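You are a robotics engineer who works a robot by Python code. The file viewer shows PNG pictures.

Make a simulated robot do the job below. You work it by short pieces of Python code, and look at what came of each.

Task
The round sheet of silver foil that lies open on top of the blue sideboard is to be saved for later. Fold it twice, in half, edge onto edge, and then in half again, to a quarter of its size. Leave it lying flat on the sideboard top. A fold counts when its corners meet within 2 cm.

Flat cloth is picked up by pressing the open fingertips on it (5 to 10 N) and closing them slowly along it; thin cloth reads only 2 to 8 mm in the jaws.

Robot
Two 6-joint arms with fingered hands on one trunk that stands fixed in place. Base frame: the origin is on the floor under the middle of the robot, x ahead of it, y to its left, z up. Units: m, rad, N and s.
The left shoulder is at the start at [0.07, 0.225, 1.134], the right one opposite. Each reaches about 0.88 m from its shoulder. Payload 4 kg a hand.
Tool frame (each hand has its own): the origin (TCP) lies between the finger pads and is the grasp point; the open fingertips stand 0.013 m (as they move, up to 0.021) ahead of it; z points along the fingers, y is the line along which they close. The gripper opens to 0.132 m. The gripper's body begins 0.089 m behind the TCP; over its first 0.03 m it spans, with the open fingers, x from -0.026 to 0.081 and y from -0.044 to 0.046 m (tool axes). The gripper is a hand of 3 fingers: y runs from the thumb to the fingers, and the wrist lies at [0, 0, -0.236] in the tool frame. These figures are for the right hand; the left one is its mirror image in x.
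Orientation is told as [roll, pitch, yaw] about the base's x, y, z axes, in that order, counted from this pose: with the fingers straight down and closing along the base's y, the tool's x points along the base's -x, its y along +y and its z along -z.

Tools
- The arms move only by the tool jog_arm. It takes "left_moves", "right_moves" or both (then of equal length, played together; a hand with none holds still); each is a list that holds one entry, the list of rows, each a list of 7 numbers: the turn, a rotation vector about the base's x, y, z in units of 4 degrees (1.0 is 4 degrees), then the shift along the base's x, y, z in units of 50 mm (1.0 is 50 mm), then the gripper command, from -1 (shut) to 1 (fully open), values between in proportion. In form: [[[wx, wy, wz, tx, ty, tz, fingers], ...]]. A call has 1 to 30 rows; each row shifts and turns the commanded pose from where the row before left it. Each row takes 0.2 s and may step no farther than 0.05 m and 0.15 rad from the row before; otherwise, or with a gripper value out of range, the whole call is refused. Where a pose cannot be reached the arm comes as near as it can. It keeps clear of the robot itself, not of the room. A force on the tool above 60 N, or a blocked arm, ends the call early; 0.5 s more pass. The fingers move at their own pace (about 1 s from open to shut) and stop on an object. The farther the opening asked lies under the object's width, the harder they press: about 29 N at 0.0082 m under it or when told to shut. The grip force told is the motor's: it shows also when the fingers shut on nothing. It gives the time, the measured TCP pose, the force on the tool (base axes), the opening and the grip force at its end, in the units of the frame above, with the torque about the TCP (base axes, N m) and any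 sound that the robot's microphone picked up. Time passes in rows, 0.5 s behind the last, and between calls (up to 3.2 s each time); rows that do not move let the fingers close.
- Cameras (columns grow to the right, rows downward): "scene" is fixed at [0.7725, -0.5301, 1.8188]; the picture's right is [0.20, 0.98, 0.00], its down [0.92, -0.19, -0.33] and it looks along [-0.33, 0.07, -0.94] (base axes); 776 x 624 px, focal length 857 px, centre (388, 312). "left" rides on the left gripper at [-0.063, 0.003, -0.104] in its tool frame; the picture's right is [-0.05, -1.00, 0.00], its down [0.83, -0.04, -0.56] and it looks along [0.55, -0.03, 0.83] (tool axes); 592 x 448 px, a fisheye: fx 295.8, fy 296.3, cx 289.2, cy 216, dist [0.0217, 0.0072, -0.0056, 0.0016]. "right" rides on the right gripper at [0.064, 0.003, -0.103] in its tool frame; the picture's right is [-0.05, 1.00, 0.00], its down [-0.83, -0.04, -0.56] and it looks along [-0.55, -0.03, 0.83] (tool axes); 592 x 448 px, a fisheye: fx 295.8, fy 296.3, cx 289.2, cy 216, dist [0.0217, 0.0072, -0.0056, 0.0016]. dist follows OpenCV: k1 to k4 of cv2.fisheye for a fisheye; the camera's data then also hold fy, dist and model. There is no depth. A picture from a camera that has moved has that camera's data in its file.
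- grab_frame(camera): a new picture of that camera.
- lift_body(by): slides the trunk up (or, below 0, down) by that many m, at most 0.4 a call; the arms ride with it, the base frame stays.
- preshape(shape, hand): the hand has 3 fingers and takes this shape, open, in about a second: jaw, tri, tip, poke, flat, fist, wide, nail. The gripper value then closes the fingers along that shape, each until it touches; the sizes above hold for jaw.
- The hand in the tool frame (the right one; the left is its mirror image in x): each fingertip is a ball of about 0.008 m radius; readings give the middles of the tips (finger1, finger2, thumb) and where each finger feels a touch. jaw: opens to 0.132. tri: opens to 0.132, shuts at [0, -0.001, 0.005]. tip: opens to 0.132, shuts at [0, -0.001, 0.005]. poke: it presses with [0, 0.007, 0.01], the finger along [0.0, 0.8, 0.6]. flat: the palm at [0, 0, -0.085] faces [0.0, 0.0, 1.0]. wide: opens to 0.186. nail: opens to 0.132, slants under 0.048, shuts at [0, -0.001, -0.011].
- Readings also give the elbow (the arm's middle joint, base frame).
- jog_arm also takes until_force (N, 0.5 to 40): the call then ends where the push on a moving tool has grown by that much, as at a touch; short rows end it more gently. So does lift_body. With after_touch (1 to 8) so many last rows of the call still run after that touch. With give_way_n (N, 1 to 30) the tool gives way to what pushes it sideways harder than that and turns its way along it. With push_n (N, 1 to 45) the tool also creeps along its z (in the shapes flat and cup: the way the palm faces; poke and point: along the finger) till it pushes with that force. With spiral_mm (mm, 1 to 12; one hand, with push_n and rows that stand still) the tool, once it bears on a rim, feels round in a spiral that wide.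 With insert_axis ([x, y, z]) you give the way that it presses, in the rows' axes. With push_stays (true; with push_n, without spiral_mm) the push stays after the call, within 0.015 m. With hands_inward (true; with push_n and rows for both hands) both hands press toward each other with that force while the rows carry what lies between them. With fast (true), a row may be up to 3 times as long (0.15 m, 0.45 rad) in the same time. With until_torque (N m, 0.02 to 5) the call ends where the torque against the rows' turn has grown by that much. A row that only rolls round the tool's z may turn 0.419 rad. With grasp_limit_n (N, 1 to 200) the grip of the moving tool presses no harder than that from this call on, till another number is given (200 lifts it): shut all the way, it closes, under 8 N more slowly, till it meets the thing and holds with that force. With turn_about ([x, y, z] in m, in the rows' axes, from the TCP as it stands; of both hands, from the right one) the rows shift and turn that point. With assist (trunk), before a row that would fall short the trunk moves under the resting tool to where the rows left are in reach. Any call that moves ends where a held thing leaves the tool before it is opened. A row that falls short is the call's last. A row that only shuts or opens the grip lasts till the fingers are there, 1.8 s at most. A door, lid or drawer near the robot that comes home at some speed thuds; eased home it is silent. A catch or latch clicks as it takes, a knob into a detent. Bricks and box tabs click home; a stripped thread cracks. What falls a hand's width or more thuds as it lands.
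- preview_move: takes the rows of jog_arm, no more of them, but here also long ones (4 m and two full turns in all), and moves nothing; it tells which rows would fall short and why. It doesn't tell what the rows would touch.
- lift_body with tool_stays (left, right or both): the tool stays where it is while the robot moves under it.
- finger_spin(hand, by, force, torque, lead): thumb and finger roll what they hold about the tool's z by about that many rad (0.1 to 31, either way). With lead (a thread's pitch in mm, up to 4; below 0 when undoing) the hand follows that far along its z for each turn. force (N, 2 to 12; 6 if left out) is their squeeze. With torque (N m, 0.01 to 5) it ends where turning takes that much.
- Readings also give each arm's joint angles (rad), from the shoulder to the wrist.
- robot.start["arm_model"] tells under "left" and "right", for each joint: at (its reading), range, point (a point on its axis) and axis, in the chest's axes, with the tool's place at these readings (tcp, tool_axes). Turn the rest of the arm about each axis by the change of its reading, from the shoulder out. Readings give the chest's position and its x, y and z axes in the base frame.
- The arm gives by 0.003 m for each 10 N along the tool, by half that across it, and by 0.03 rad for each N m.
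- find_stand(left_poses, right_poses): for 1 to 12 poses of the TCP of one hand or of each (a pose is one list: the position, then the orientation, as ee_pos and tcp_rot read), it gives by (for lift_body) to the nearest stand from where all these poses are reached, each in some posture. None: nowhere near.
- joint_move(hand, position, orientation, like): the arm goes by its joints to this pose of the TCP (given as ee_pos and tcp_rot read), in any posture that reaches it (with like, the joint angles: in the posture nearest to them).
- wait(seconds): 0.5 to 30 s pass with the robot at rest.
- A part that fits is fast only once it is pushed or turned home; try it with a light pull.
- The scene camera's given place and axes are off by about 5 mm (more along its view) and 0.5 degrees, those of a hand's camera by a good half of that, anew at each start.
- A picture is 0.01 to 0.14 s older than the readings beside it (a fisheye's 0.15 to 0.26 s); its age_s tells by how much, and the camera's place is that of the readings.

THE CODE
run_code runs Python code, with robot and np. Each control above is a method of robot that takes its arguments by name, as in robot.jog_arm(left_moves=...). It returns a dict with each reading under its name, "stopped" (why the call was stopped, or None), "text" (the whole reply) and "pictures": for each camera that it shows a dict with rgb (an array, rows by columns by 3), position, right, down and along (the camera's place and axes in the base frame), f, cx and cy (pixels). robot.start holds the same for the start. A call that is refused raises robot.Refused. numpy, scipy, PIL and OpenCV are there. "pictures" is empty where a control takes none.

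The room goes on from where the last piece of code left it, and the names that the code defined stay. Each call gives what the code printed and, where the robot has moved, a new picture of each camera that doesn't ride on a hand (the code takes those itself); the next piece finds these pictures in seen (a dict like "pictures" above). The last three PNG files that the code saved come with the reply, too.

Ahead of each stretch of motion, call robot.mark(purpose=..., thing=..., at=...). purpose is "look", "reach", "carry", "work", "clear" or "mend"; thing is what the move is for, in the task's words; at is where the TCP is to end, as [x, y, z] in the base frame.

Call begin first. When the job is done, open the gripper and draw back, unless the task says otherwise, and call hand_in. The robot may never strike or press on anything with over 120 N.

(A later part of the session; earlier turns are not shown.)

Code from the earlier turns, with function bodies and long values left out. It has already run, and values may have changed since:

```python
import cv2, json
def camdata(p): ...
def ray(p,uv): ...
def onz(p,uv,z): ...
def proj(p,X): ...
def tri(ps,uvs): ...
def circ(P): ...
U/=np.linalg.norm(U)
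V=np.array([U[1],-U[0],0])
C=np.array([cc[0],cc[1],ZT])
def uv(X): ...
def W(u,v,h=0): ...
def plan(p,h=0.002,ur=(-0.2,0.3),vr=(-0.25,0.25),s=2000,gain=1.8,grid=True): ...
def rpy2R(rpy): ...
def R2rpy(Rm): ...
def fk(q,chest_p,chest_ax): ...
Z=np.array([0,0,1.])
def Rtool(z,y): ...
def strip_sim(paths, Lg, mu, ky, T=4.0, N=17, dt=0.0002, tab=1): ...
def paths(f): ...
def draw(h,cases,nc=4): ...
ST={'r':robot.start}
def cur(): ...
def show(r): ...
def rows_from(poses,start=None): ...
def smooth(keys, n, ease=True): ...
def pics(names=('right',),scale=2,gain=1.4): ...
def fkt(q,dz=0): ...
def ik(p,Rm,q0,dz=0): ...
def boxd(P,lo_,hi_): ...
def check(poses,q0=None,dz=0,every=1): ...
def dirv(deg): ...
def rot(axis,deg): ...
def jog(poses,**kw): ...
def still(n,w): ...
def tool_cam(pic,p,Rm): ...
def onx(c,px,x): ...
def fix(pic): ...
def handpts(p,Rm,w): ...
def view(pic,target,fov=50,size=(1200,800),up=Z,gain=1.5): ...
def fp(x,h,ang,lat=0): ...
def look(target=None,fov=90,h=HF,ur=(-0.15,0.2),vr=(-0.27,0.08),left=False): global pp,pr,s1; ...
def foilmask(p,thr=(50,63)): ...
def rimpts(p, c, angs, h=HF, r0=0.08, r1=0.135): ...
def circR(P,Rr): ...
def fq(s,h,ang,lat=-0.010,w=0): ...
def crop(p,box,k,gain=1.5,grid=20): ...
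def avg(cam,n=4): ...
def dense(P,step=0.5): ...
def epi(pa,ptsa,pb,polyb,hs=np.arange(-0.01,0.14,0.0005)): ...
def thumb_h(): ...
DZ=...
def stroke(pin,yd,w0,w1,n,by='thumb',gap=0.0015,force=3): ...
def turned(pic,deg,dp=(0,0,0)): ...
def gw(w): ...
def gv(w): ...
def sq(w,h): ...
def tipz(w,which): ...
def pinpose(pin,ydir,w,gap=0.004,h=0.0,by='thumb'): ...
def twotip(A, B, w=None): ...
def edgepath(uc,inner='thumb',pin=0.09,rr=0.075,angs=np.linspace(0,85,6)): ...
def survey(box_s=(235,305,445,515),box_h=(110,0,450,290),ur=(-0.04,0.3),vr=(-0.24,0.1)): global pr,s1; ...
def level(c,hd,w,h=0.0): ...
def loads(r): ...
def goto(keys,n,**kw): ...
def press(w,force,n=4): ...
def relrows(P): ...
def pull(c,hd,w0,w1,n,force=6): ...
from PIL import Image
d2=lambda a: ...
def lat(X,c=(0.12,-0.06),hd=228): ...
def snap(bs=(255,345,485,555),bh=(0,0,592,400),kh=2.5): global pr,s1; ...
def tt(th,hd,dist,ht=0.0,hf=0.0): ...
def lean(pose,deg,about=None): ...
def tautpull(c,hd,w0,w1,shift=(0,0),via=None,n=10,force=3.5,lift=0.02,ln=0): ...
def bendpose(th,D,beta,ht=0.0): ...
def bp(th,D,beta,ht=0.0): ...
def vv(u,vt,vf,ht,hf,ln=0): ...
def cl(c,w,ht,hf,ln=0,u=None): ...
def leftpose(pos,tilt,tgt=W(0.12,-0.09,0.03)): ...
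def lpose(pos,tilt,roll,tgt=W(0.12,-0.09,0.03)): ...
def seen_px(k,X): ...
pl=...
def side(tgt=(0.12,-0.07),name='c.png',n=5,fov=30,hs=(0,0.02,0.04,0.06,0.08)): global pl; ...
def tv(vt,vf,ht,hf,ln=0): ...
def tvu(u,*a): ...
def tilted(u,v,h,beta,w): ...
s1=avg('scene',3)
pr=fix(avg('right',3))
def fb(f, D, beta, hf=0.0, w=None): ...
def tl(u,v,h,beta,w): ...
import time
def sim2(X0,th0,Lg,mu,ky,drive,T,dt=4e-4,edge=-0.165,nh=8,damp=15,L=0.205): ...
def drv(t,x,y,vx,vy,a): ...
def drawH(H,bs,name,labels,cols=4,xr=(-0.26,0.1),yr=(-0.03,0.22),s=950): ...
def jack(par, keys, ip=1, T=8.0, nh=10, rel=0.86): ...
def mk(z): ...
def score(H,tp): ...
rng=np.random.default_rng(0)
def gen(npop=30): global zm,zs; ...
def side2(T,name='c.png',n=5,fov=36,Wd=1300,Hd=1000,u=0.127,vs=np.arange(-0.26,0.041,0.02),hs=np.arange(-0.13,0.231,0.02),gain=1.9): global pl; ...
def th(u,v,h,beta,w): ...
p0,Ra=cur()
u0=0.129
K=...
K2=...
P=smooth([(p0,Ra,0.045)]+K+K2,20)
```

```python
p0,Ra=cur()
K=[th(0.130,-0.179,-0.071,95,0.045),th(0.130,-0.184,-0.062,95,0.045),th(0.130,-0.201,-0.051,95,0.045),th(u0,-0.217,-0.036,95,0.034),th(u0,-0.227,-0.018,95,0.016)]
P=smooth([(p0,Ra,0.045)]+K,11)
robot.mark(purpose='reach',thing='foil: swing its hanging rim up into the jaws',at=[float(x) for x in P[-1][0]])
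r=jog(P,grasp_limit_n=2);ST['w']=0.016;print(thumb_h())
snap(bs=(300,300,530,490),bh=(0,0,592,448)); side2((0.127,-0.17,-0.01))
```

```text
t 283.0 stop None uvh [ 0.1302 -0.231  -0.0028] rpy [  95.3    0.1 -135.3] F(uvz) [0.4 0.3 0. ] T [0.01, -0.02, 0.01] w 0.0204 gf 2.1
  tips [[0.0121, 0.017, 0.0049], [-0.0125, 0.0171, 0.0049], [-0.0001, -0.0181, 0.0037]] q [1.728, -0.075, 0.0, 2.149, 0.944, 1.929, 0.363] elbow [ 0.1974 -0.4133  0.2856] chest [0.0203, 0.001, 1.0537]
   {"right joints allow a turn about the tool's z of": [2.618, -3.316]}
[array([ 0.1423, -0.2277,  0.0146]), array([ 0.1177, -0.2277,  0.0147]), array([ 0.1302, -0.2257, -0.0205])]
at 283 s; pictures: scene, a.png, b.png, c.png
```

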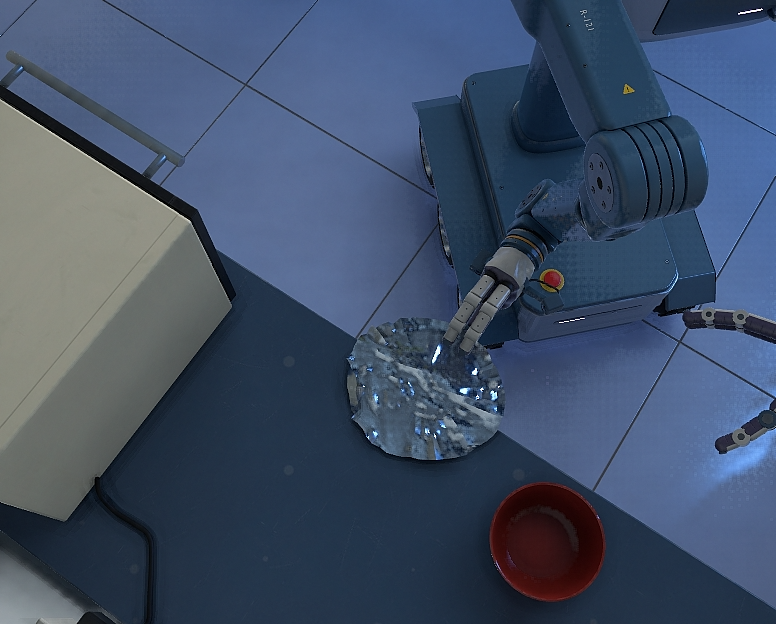

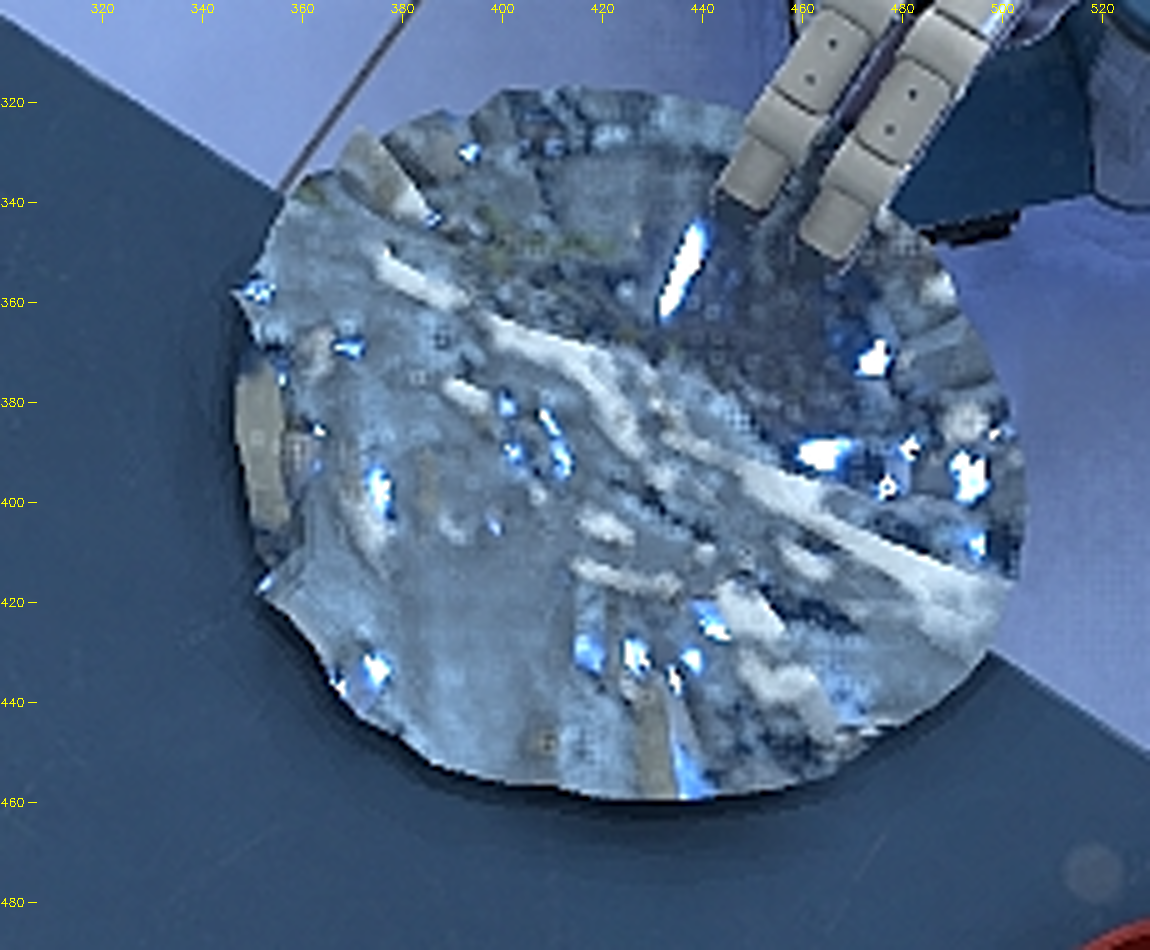

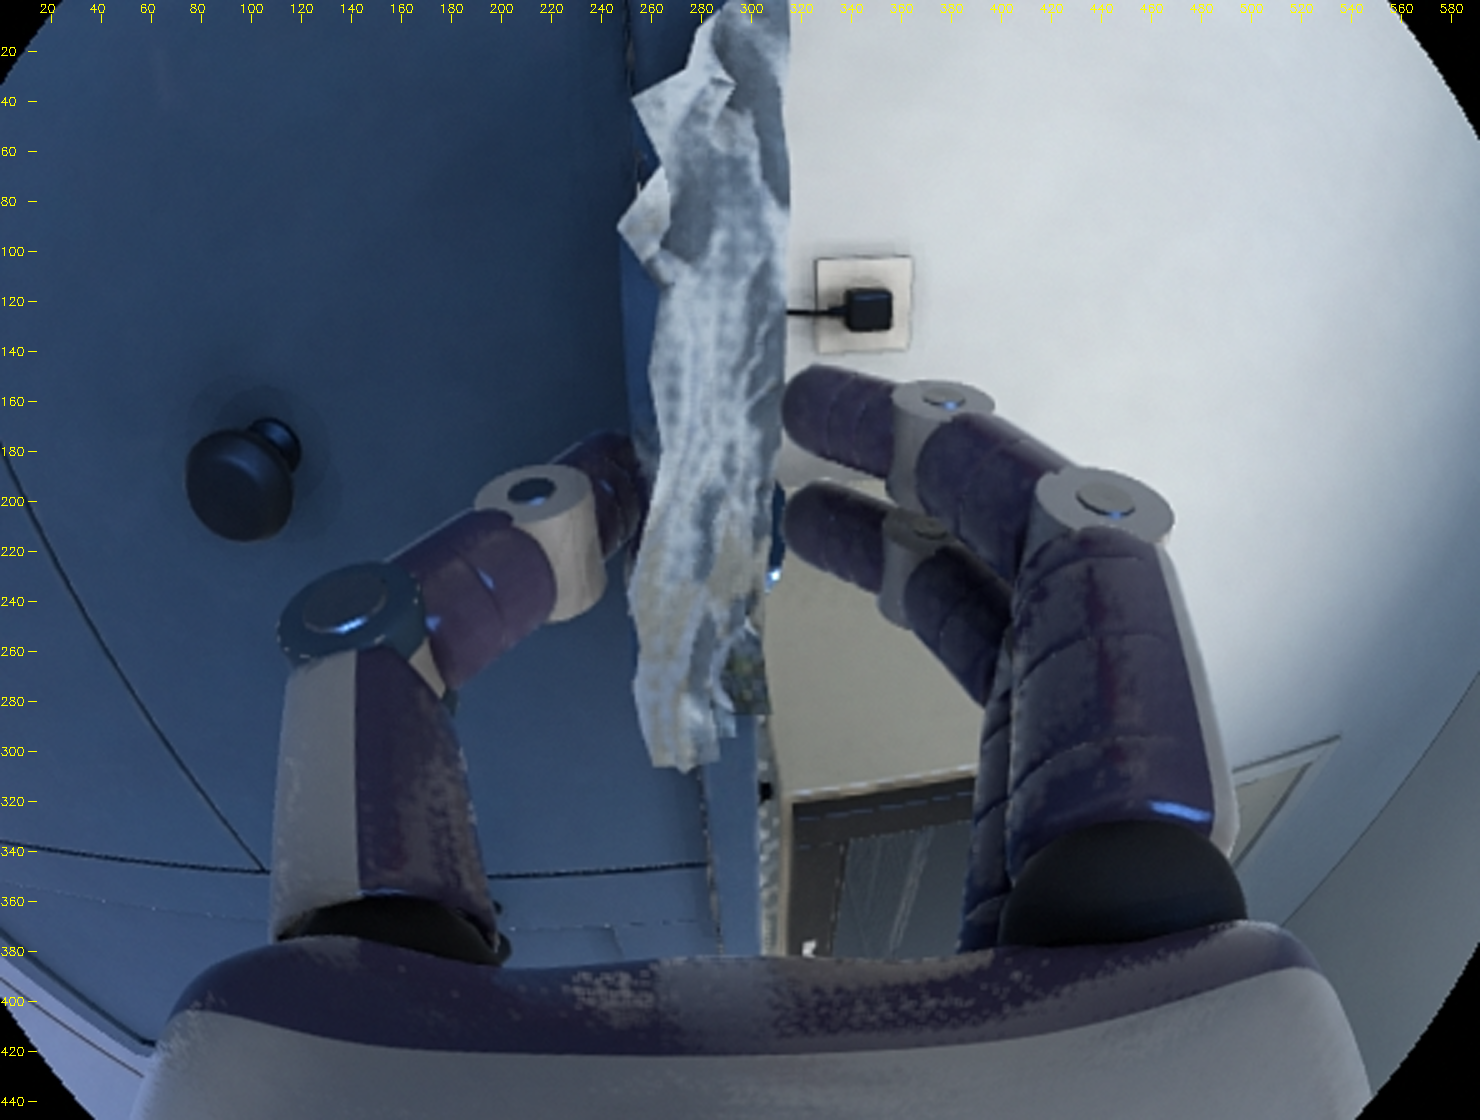

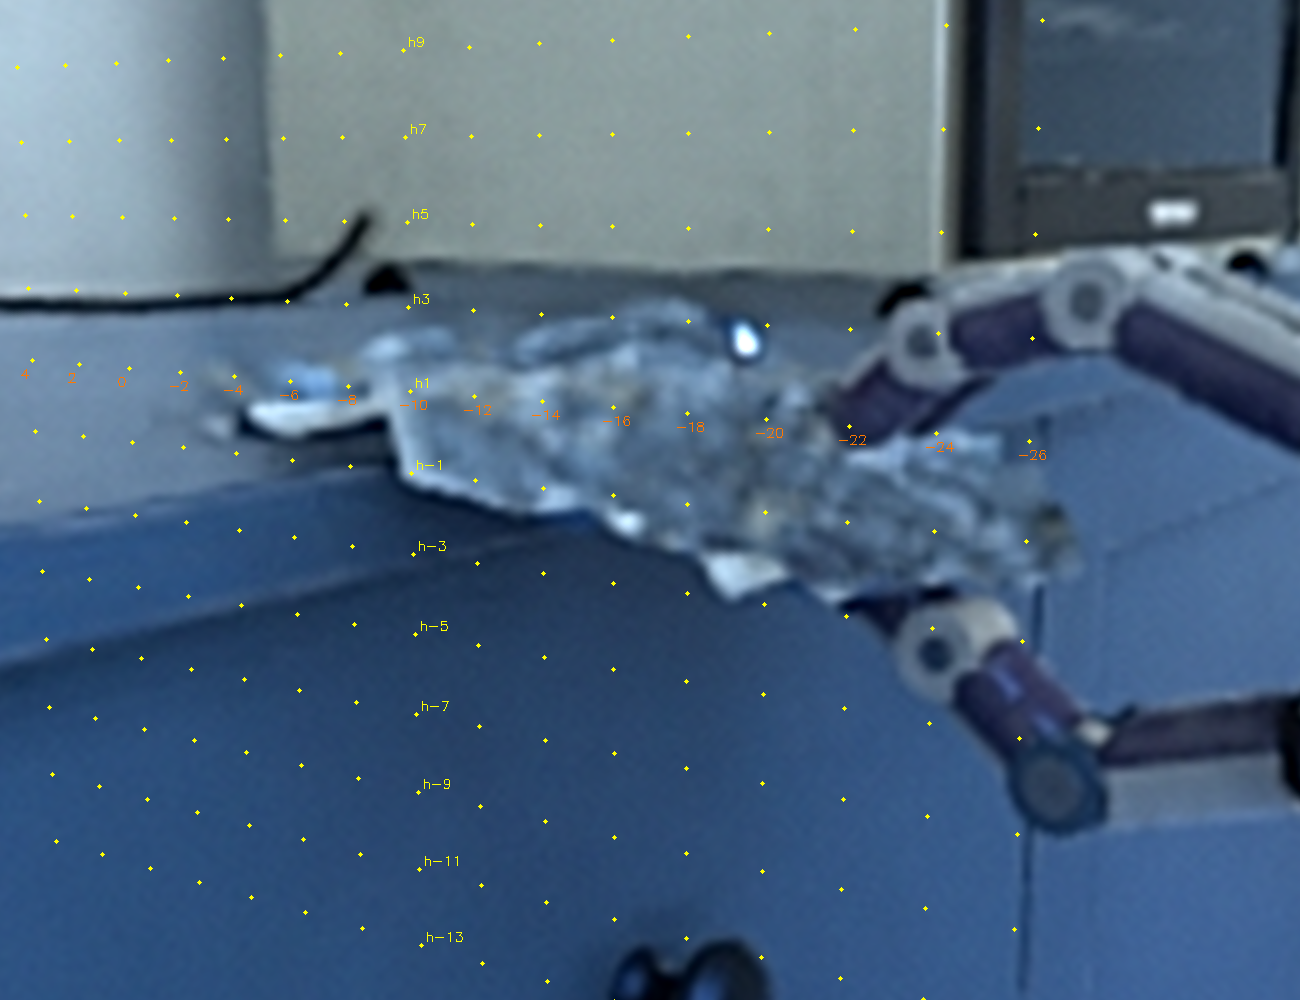

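```python
robot.mark(purpose='reach',thing='foil: pinch its rim',at=[float(x) for x in cur()[0]])
r=robot.jog_arm(right_moves=[still(1,0.0)],grasp_limit_n=2.5);show(r);ST['w']=0.0;print(thumb_h())
snap(bs=(300,300,530,490),bh=(0,0,592,448)); side2((0.127,-0.17,-0.01))
```

```text
t 284.5 stop None uvh [ 0.1301 -0.231  -0.0028] rpy [  95.3    0.1 -135.3] F(uvz) [-0.1 -1.1 -0.4] T [-0.02, -0.01, -0.01] w 0.0 gf 2.4
  tips [[0.012, 0.0044, 0.0057], [-0.0123, 0.0053, 0.0074], [-0.0003, -0.0074, 0.0049]] q [1.728, -0.075, 0.0, 2.149, 0.944, 1.929, 0.363] elbow [ 0.1974 -0.4133  0.2856] chest [0.0202, 0.0011, 1.0537]
   {'left_mean force': [0.18, 0.13, 0.1], 'right_mean force': [0.01, 0.11, -0.29], "right joints allow a turn about the tool's z of": [2.618, -3.316]}
[array([ 0.1421, -0.2258,  0.0021]), array([ 0.1178, -0.2241,  0.0031]), array([ 0.1298, -0.2255, -0.0097])]
at 285 s; pictures: scene, a.png, b.png, c.png
```

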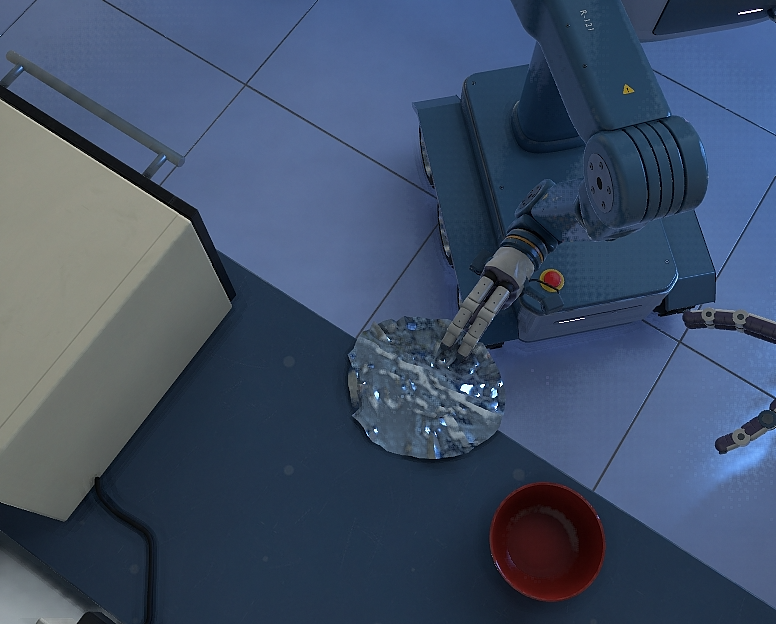

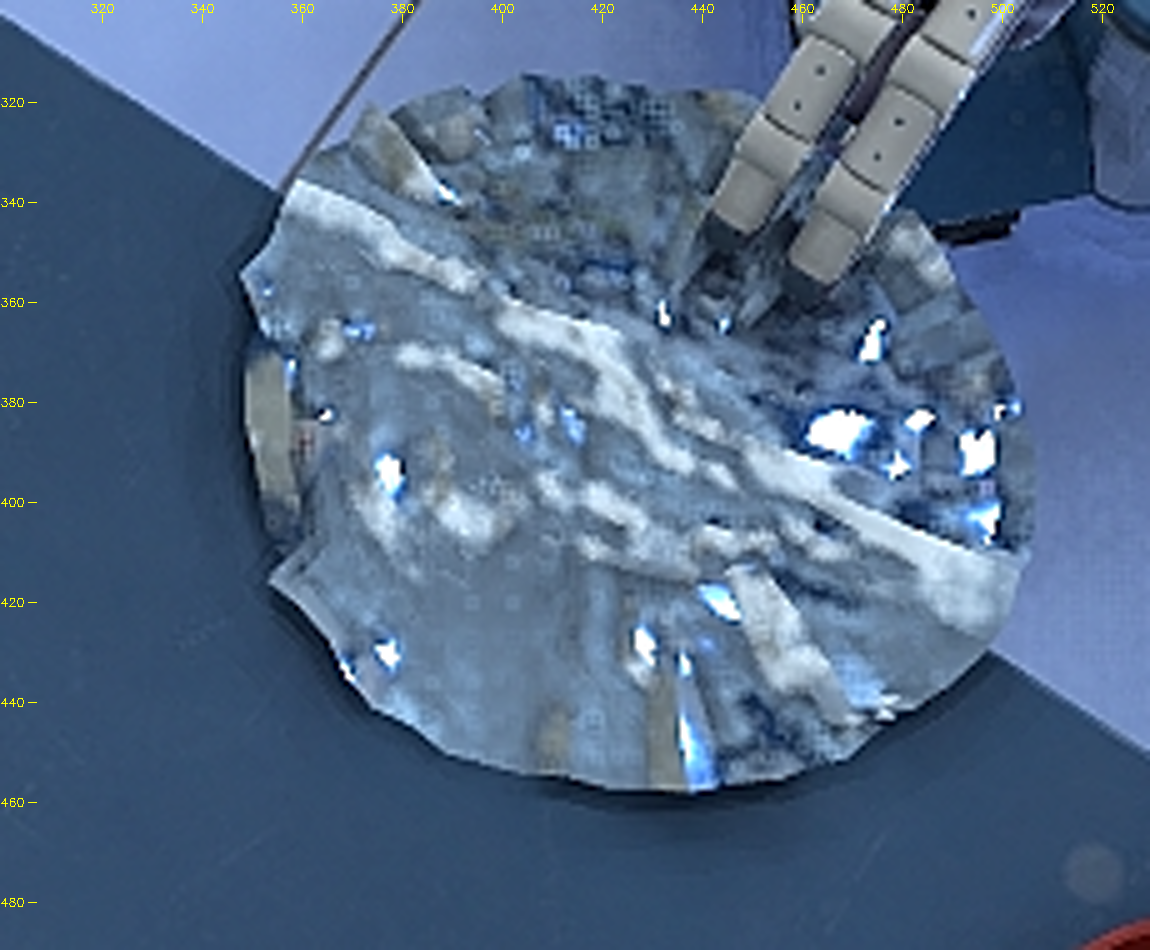

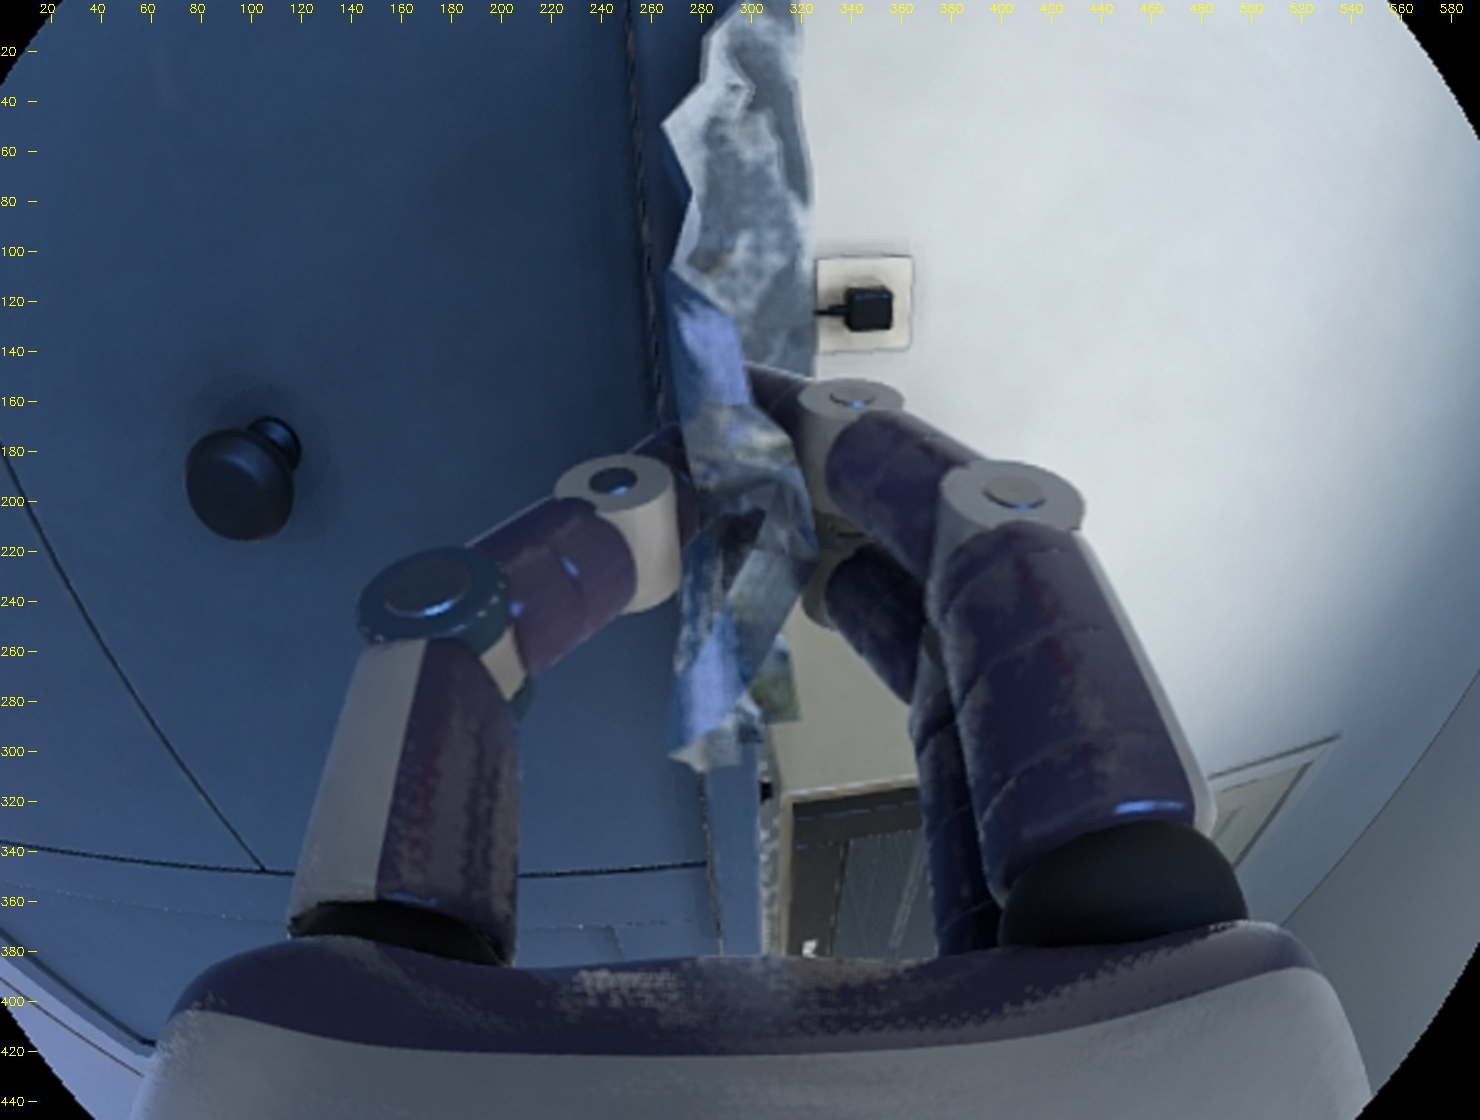

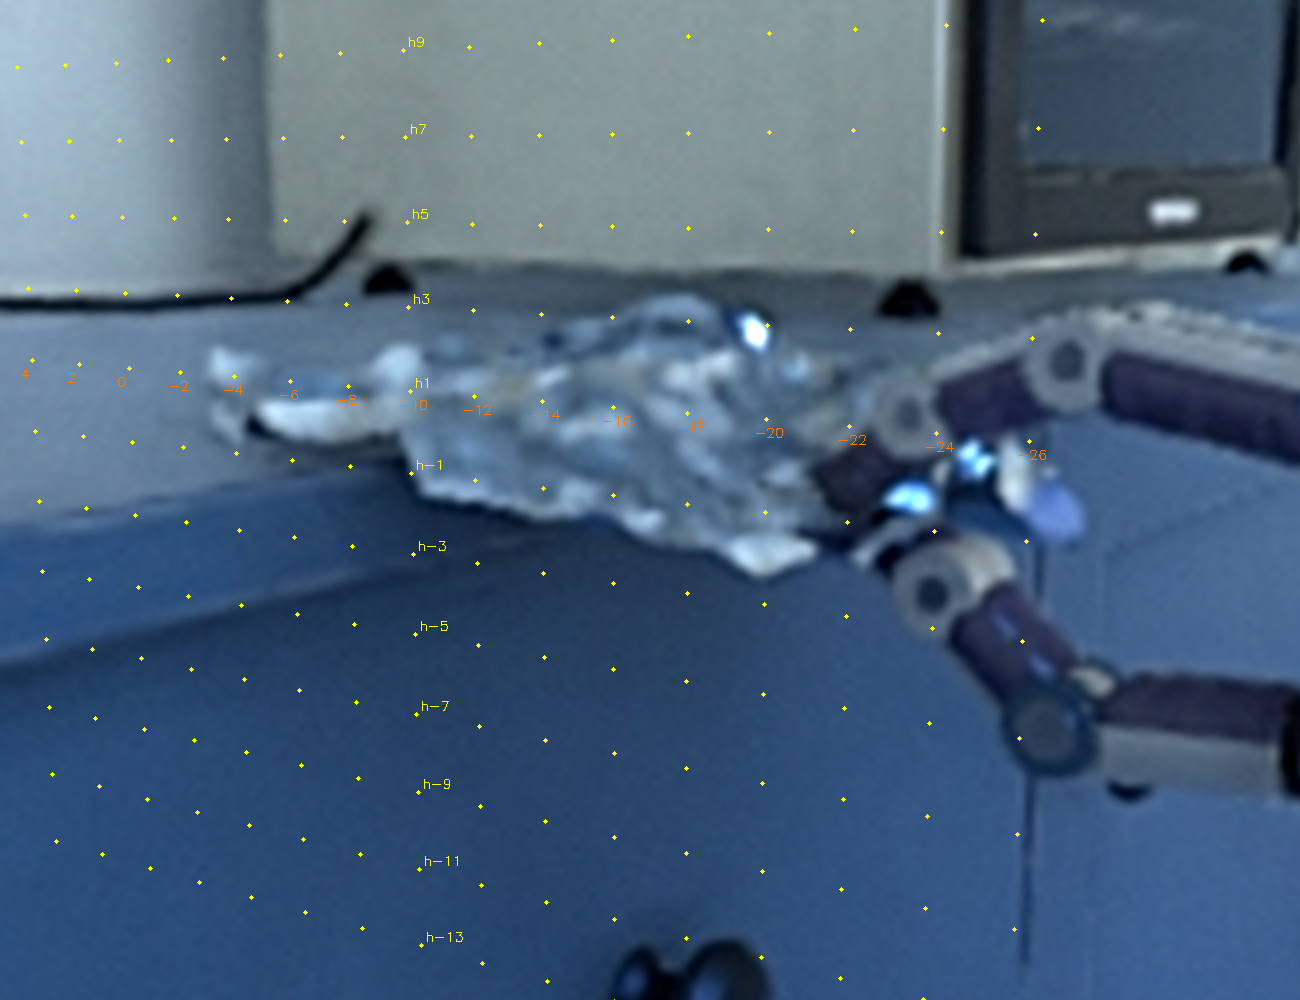

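```python
p0,Ra=cur();u0=0.130
K=[tl(u0,-0.207,0.06,82,0),tl(u0,-0.165,0.128,60,0),tl(u0,-0.100,0.186,34,0)]
P=smooth([(p0,Ra,0.0)]+K,18)
print(robot.preview_move(right_moves=[rows_from(P)])['text'])
robot.mark(purpose='work',thing='foil: lift it by its rim for the first fold',at=[float(x) for x in P[-1][0]])
r=jog(P);print(thumb_h())
snap(bs=(270,320,500,510),bh=(0,0,592,448)); side2((0.127,-0.09,0.10),fov=40)
```

```text
every row is in reach
right fingertips at the last pose, as now bent (base frame): [[0.576, -0.469, 0.975], [0.559, -0.487, 0.974], [0.561, -0.472, 0.969]]
t 290.1 stop None uvh [ 0.1287 -0.1012  0.1868] rpy [  33.9   -0.2 -135.2] F(uvz) [-1.  -0.3  0.8] T [0.02, 0.0, 0.02] w 0.0 gf 2.3
  tips [[0.012, 0.0032, 0.0067], [-0.0121, 0.0047, 0.0068], [-0.0004, -0.006, 0.0053]] q [2.934, 0.648, 0.0, 1.878, 1.765, 0.871, -1.773] elbow [-0.1263 -0.4265  0.5094] chest [0.0201, 0.0009, 1.0537]
   {"right joints allow a turn about the tool's z of": [4.712, -1.222]}
[array([ 0.1407, -0.0948,  0.183 ]), array([ 0.1166, -0.0934,  0.1838]), array([ 0.1282, -0.1032,  0.1791])]
at 290 s; pictures: scene, a.png, b.png, c.png
```

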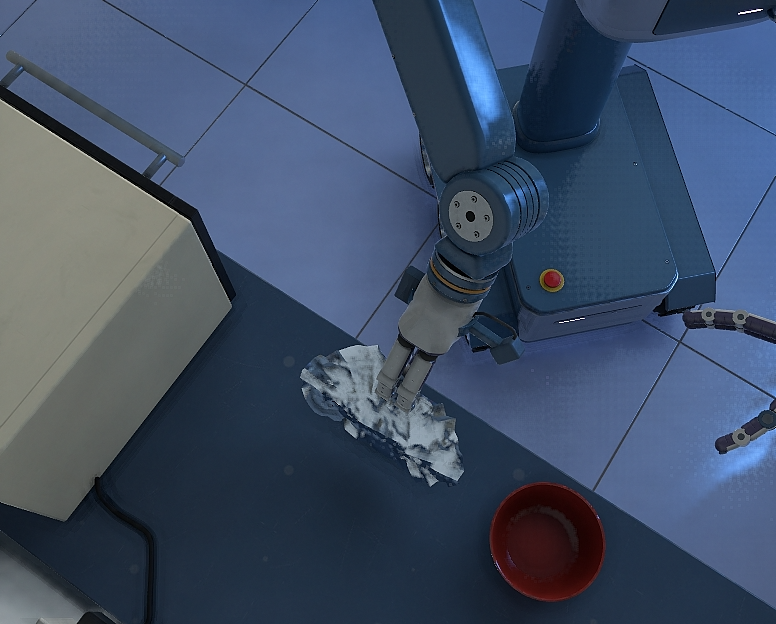

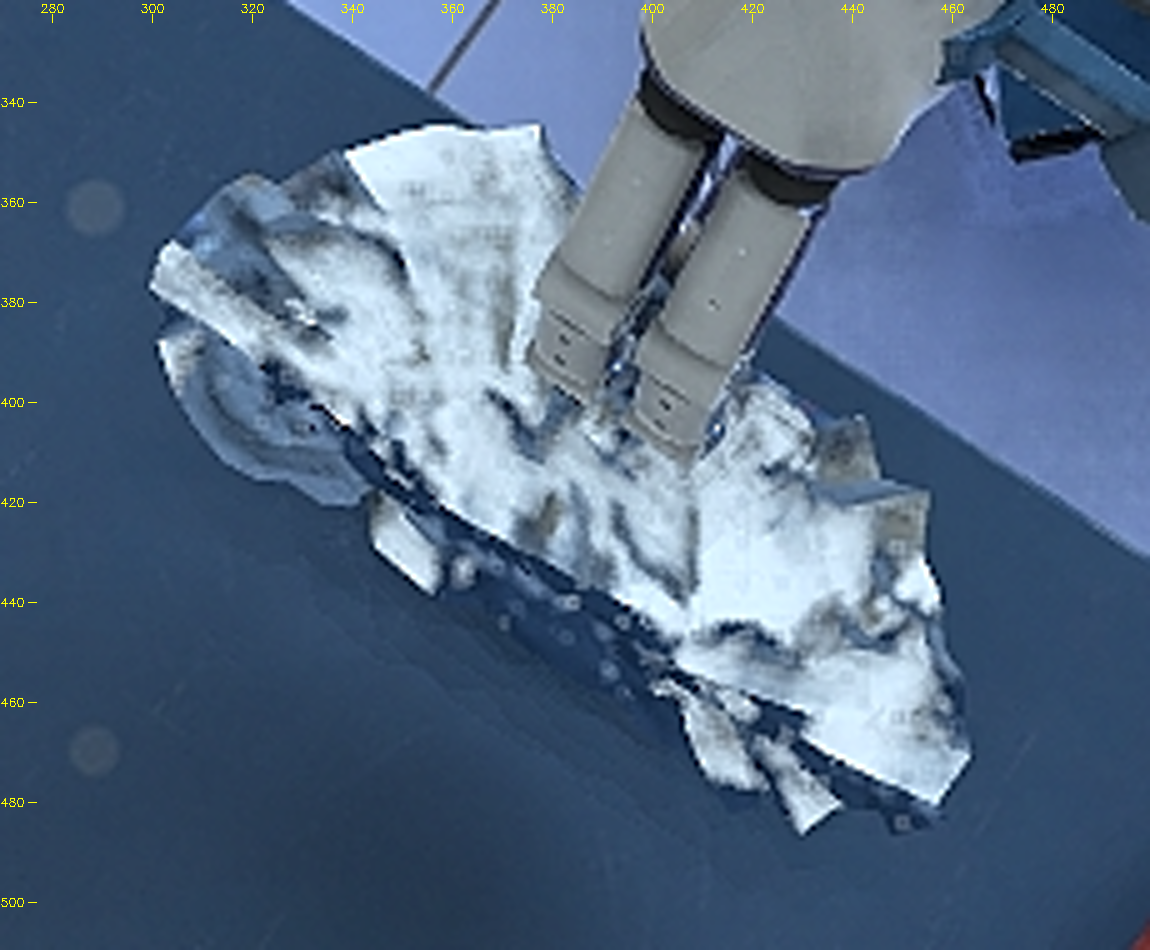

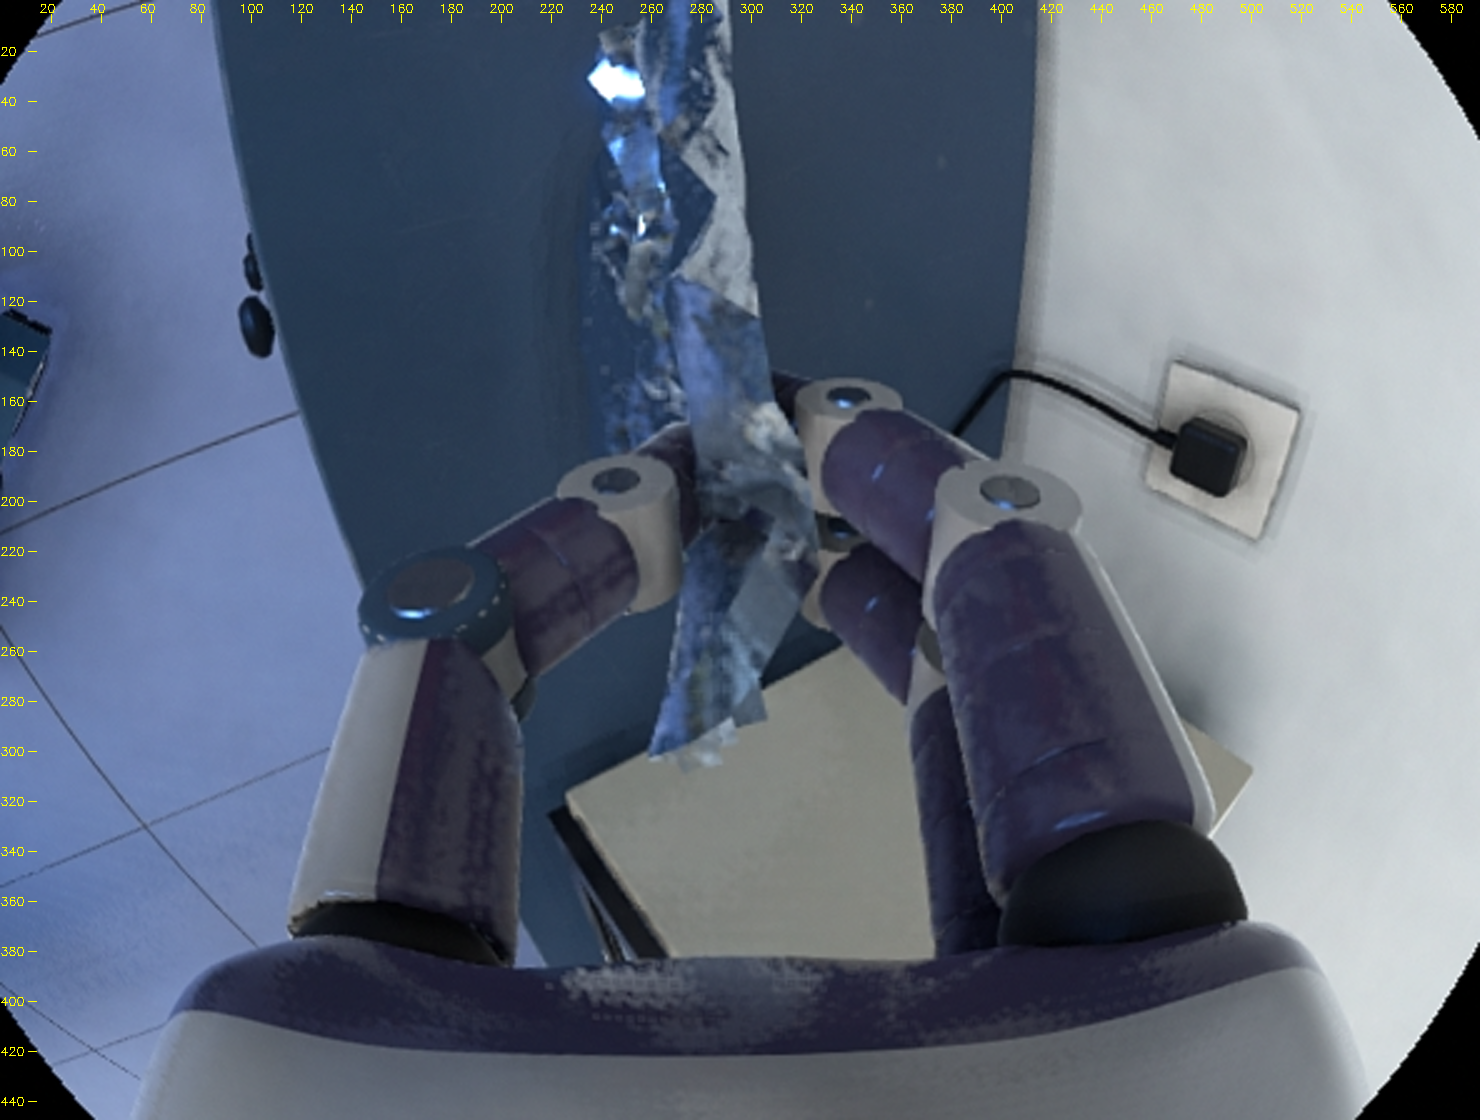

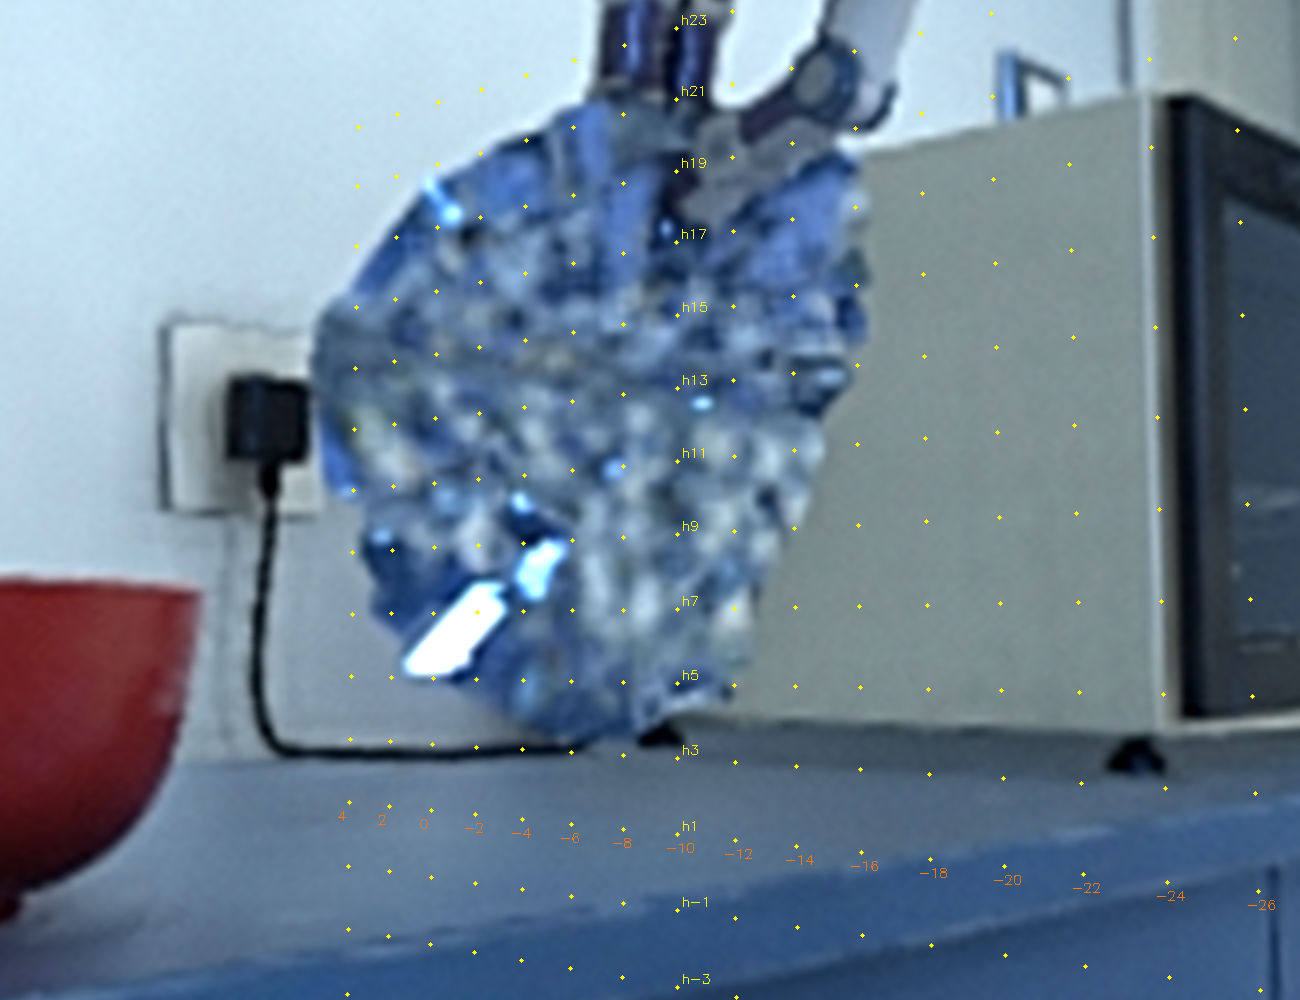

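```python
print('hand',[np.round(uv(onz(pr,np.array([px],float),0.79+0.036))[0],3) for px in [(236,100),(233,140),(240,170)]])
print('scene',[np.round(uv(onz(s1,np.array([px],float),0.79+0.036))[0],3) for px in [(375,452),(390,462),(360,442)]])
print('crease ends',[np.round(uv(onz(s1,np.array([px],float),0.79+0.127))[0],3) for px in [(300,377),(457,480),(380,437)]])
c,d=ST['sv'](590,745)
for u in (0.11,0.13,0.15): t=(u-(c-C)@U)/(d@U);print('side',np.round(uv(c+t*d)[0],3))
N=15;Ls=0.202;a_=Ls/(N-1)
def jack2(par,keys,ip=2,T=5.0,nh=10,rel=0.86,pre=0.12):
    B=len(par);th0=np.zeros((B,N-2));c=(N-2)//2;th0[:,c]=-np.radians(par[:,3])*0.5;th0[:,c-1]=th0[:,c+1]=-np.radians(par[:,3])*0.25
    b0=np.radians(keys[:,0,2]);an=b0[:,None]+np.c_[np.zeros(B),np.cumsum(th0,1)]
    X0=np.zeros((B,N,2));X0[:,1:,0]=np.cumsum(a_*np.sin(an),1);X0[:,1:,1]=-np.cumsum(a_*np.cos(an),1);X0+=(keys[:,0,:2]-X0[:,ip])[:,None]
    K=keys.shape[1]
    def drv(t,x,y,vx,vy,a):
        if t>rel: return
        q=np.clip((t-pre)/(rel-0.04-pre),0,1)*(K-1);k=min(int(q),K-2);p=keys[:,k]+(keys[:,k+1]-keys[:,k])*(q-k);b=np.radians(p[:,2])
        for j in range(ip+2):
            x[j]=p[:,0]+(j-ip)*a*np.sin(b);y[j]=p[:,1]-(j-ip)*a*np.cos(b);vx[j]=0;vy[j]=0
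    return sim2(X0,th0,par[:,0],par[:,2],par[:,1],drv,T,edge=None,nh=nh,damp=10,L=Ls,dt=3.5e-4)
par=np.array([(l,k,m,s) for (l,k) in ((0.052,24),(0.06,24),(0.07,14),(0.065,28)) for (m,s) in ((0.15,35),(0.3,35),(0.2,20),(0.35,20))],float)
key=np.array([(-0.098,0.171,36),(-0.115,0.15,22),(-0.115,0.125,35),(-0.112,0.10,50),(-0.108,0.075,62),(-0.102,0.05,70),(-0.096,0.025,72)],float)
H,tp=jack2(par,np.repeat(key[None],len(par),0),nh=10)
def score(H,tp):
    t=-np.degrees(tp[:,2:]);pos=np.maximum(t,0);s=(np.arange(3,N-1))*a_
    cen=(pos*s).sum(1)/np.maximum(pos.sum(1),1)-Ls/2;tot=t.sum(1);bad=np.maximum(-t,0).sum(1)
    return np.minimum(np.abs(cen)*250,6)+np.clip(165-tot,0,130)/20+np.minimum(bad/20,5),cen,tot
sc,cen,tot=score(H,tp)
drawH(H[:8]+H[-1:],range(len(par)),'a.png',['%s p%.0f c%.1f'%(par[b],tot[b],cen[b]*100) for b in range(len(par))])
print(np.round(H[0][:,-1],3))
```

```text
hand [array([ 0.142, -0.055,  0.036]), array([ 0.107, -0.062,  0.036]), array([ 0.076, -0.059,  0.036])]
scene [array([ 0.127, -0.053,  0.036]), array([ 0.148, -0.053,  0.036]), array([ 0.106, -0.053,  0.036])]
crease ends [array([ 0.023, -0.063,  0.127]), array([ 0.224, -0.064,  0.127]), array([ 0.132, -0.056,  0.127])]
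side [ 0.11  -0.051  0.031]
side [ 0.13  -0.07   0.033]
side [ 0.15  -0.09   0.034]
[[-0.085  0.004]
 [-0.085  0.004]
 [-0.079  0.003]
 [-0.079  0.003]
 [-0.082  0.005]
 [-0.082  0.005]
 [-0.072  0.003]
 [-0.072  0.003]
 [-0.076  0.006]
 [-0.076  0.006]
 [-0.063  0.005]
 [-0.063  0.005]
 [-0.078  0.005]
 [-0.078  0.005]
 [-0.067  0.004]
 [-0.067  0.004]]
at 290 s; pictures: a.png
```

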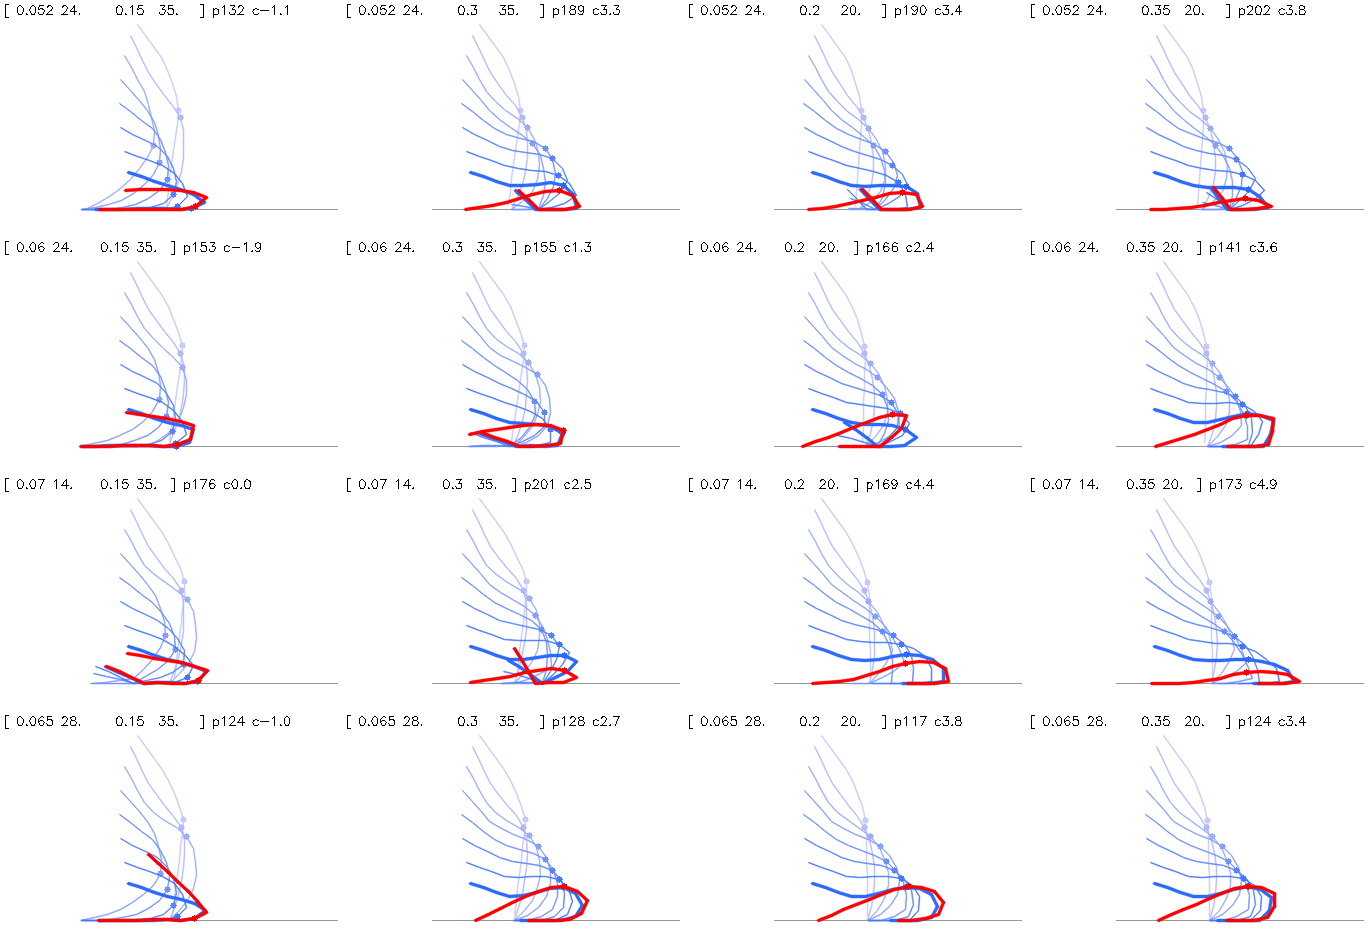

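```python
Ls=0.196;a_=Ls/(N-1)
par=np.array([(l,k,m,s) for (l,k) in ((0.058,24),(0.065,20),(0.08,12),(0.07,26)) for (m,s) in ((0.15,28),(0.32,28),(0.22,18),(0.4,18))],float)
def mk(z):
    k=np.array([(-0.098,0.171,36),(-0.11,0.168,14),(-0.108,0.145,28),(-0.105,0.12,45),(-0.10,0.09,60),(-0.095,0.06,72),(-0.09,0.04,75),(-0.088,0.023,72)],float)
    k[2:,0]+=np.cumsum(z[:6])*0.007;k[1:,2]=np.clip(k[1:,2]+z[6:13]*9,5,90);k[-1,2]=min(k[-1,2],74)
    return k
zm=np.zeros(13);zs=np.ones(13);t0=time.time()
def gen(npop=30):
    global zm,zs
    Zs=zm+zs*rng.standard_normal((npop,13));Zs[0]=zm
    K=np.repeat(np.array([mk(z) for z in Zs]),len(par),0);H,tp=jack2(np.tile(par,(npop,1)),K,T=4.5,nh=1,rel=1.0)
    mis=np.abs(H[-1][:,-1,0]-(H[-1][:,2,0]-2*a_))
    sc=(score(H,tp)[0]+np.minimum(mis*60,3)).reshape(npop,-1).mean(1);o=np.argsort(sc)[:7];zm=Zs[o].mean(0);zs=0.7*zs+0.3*np.maximum(Zs[o].std(0)*1.2,0.2)
    print(round(time.time()-t0),'mean-path',sc[0].round(2),'best',sc[o[0]].round(2))
while time.time()-t0<60: gen()
key=mk(zm);print(key.round(3))
H,tp=jack2(par,np.repeat(key[None],len(par),0),nh=10)
sc,cen,tot=score(H,tp)
drawH(H[:9]+H[-1:],range(len(par)),'a.png',['%s p%.0f c%.1f'%(par[b],tot[b],cen[b]*100) for b in range(len(par))])
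print(np.round(H[0][:,-1],3).T)
```

```text
7 mean-path 4.87 best 4.22
15 mean-path 4.0 best 3.23
23 mean-path 3.24 best 2.64
32 mean-path 2.78 best 2.34
42 mean-path 2.38 best 2.12
50 mean-path 2.07 best 2.03
58 mean-path 2.0 best 2.0
65 mean-path 2.0 best 2.0
[[-0.098  0.171 36.   ]
 [-0.11   0.168  7.471]
 [-0.085  0.145 43.499]
 [-0.074  0.12  63.654]
 [-0.05   0.09  65.437]
 [-0.06   0.06  78.191]
 [-0.067  0.04  65.145]
 [-0.053  0.023 74.   ]]
[[-0.077 -0.077 -0.071 -0.071 -0.072 -0.072 -0.065 -0.065 -0.065 -0.065
  -0.055 -0.055 -0.07  -0.07  -0.061 -0.061]
 [ 0.009  0.009  0.008  0.008  0.01   0.01   0.009  0.009  0.011  0.011
   0.011  0.011  0.01   0.01   0.01   0.01 ]]
at 290 s; pictures: a.png
```

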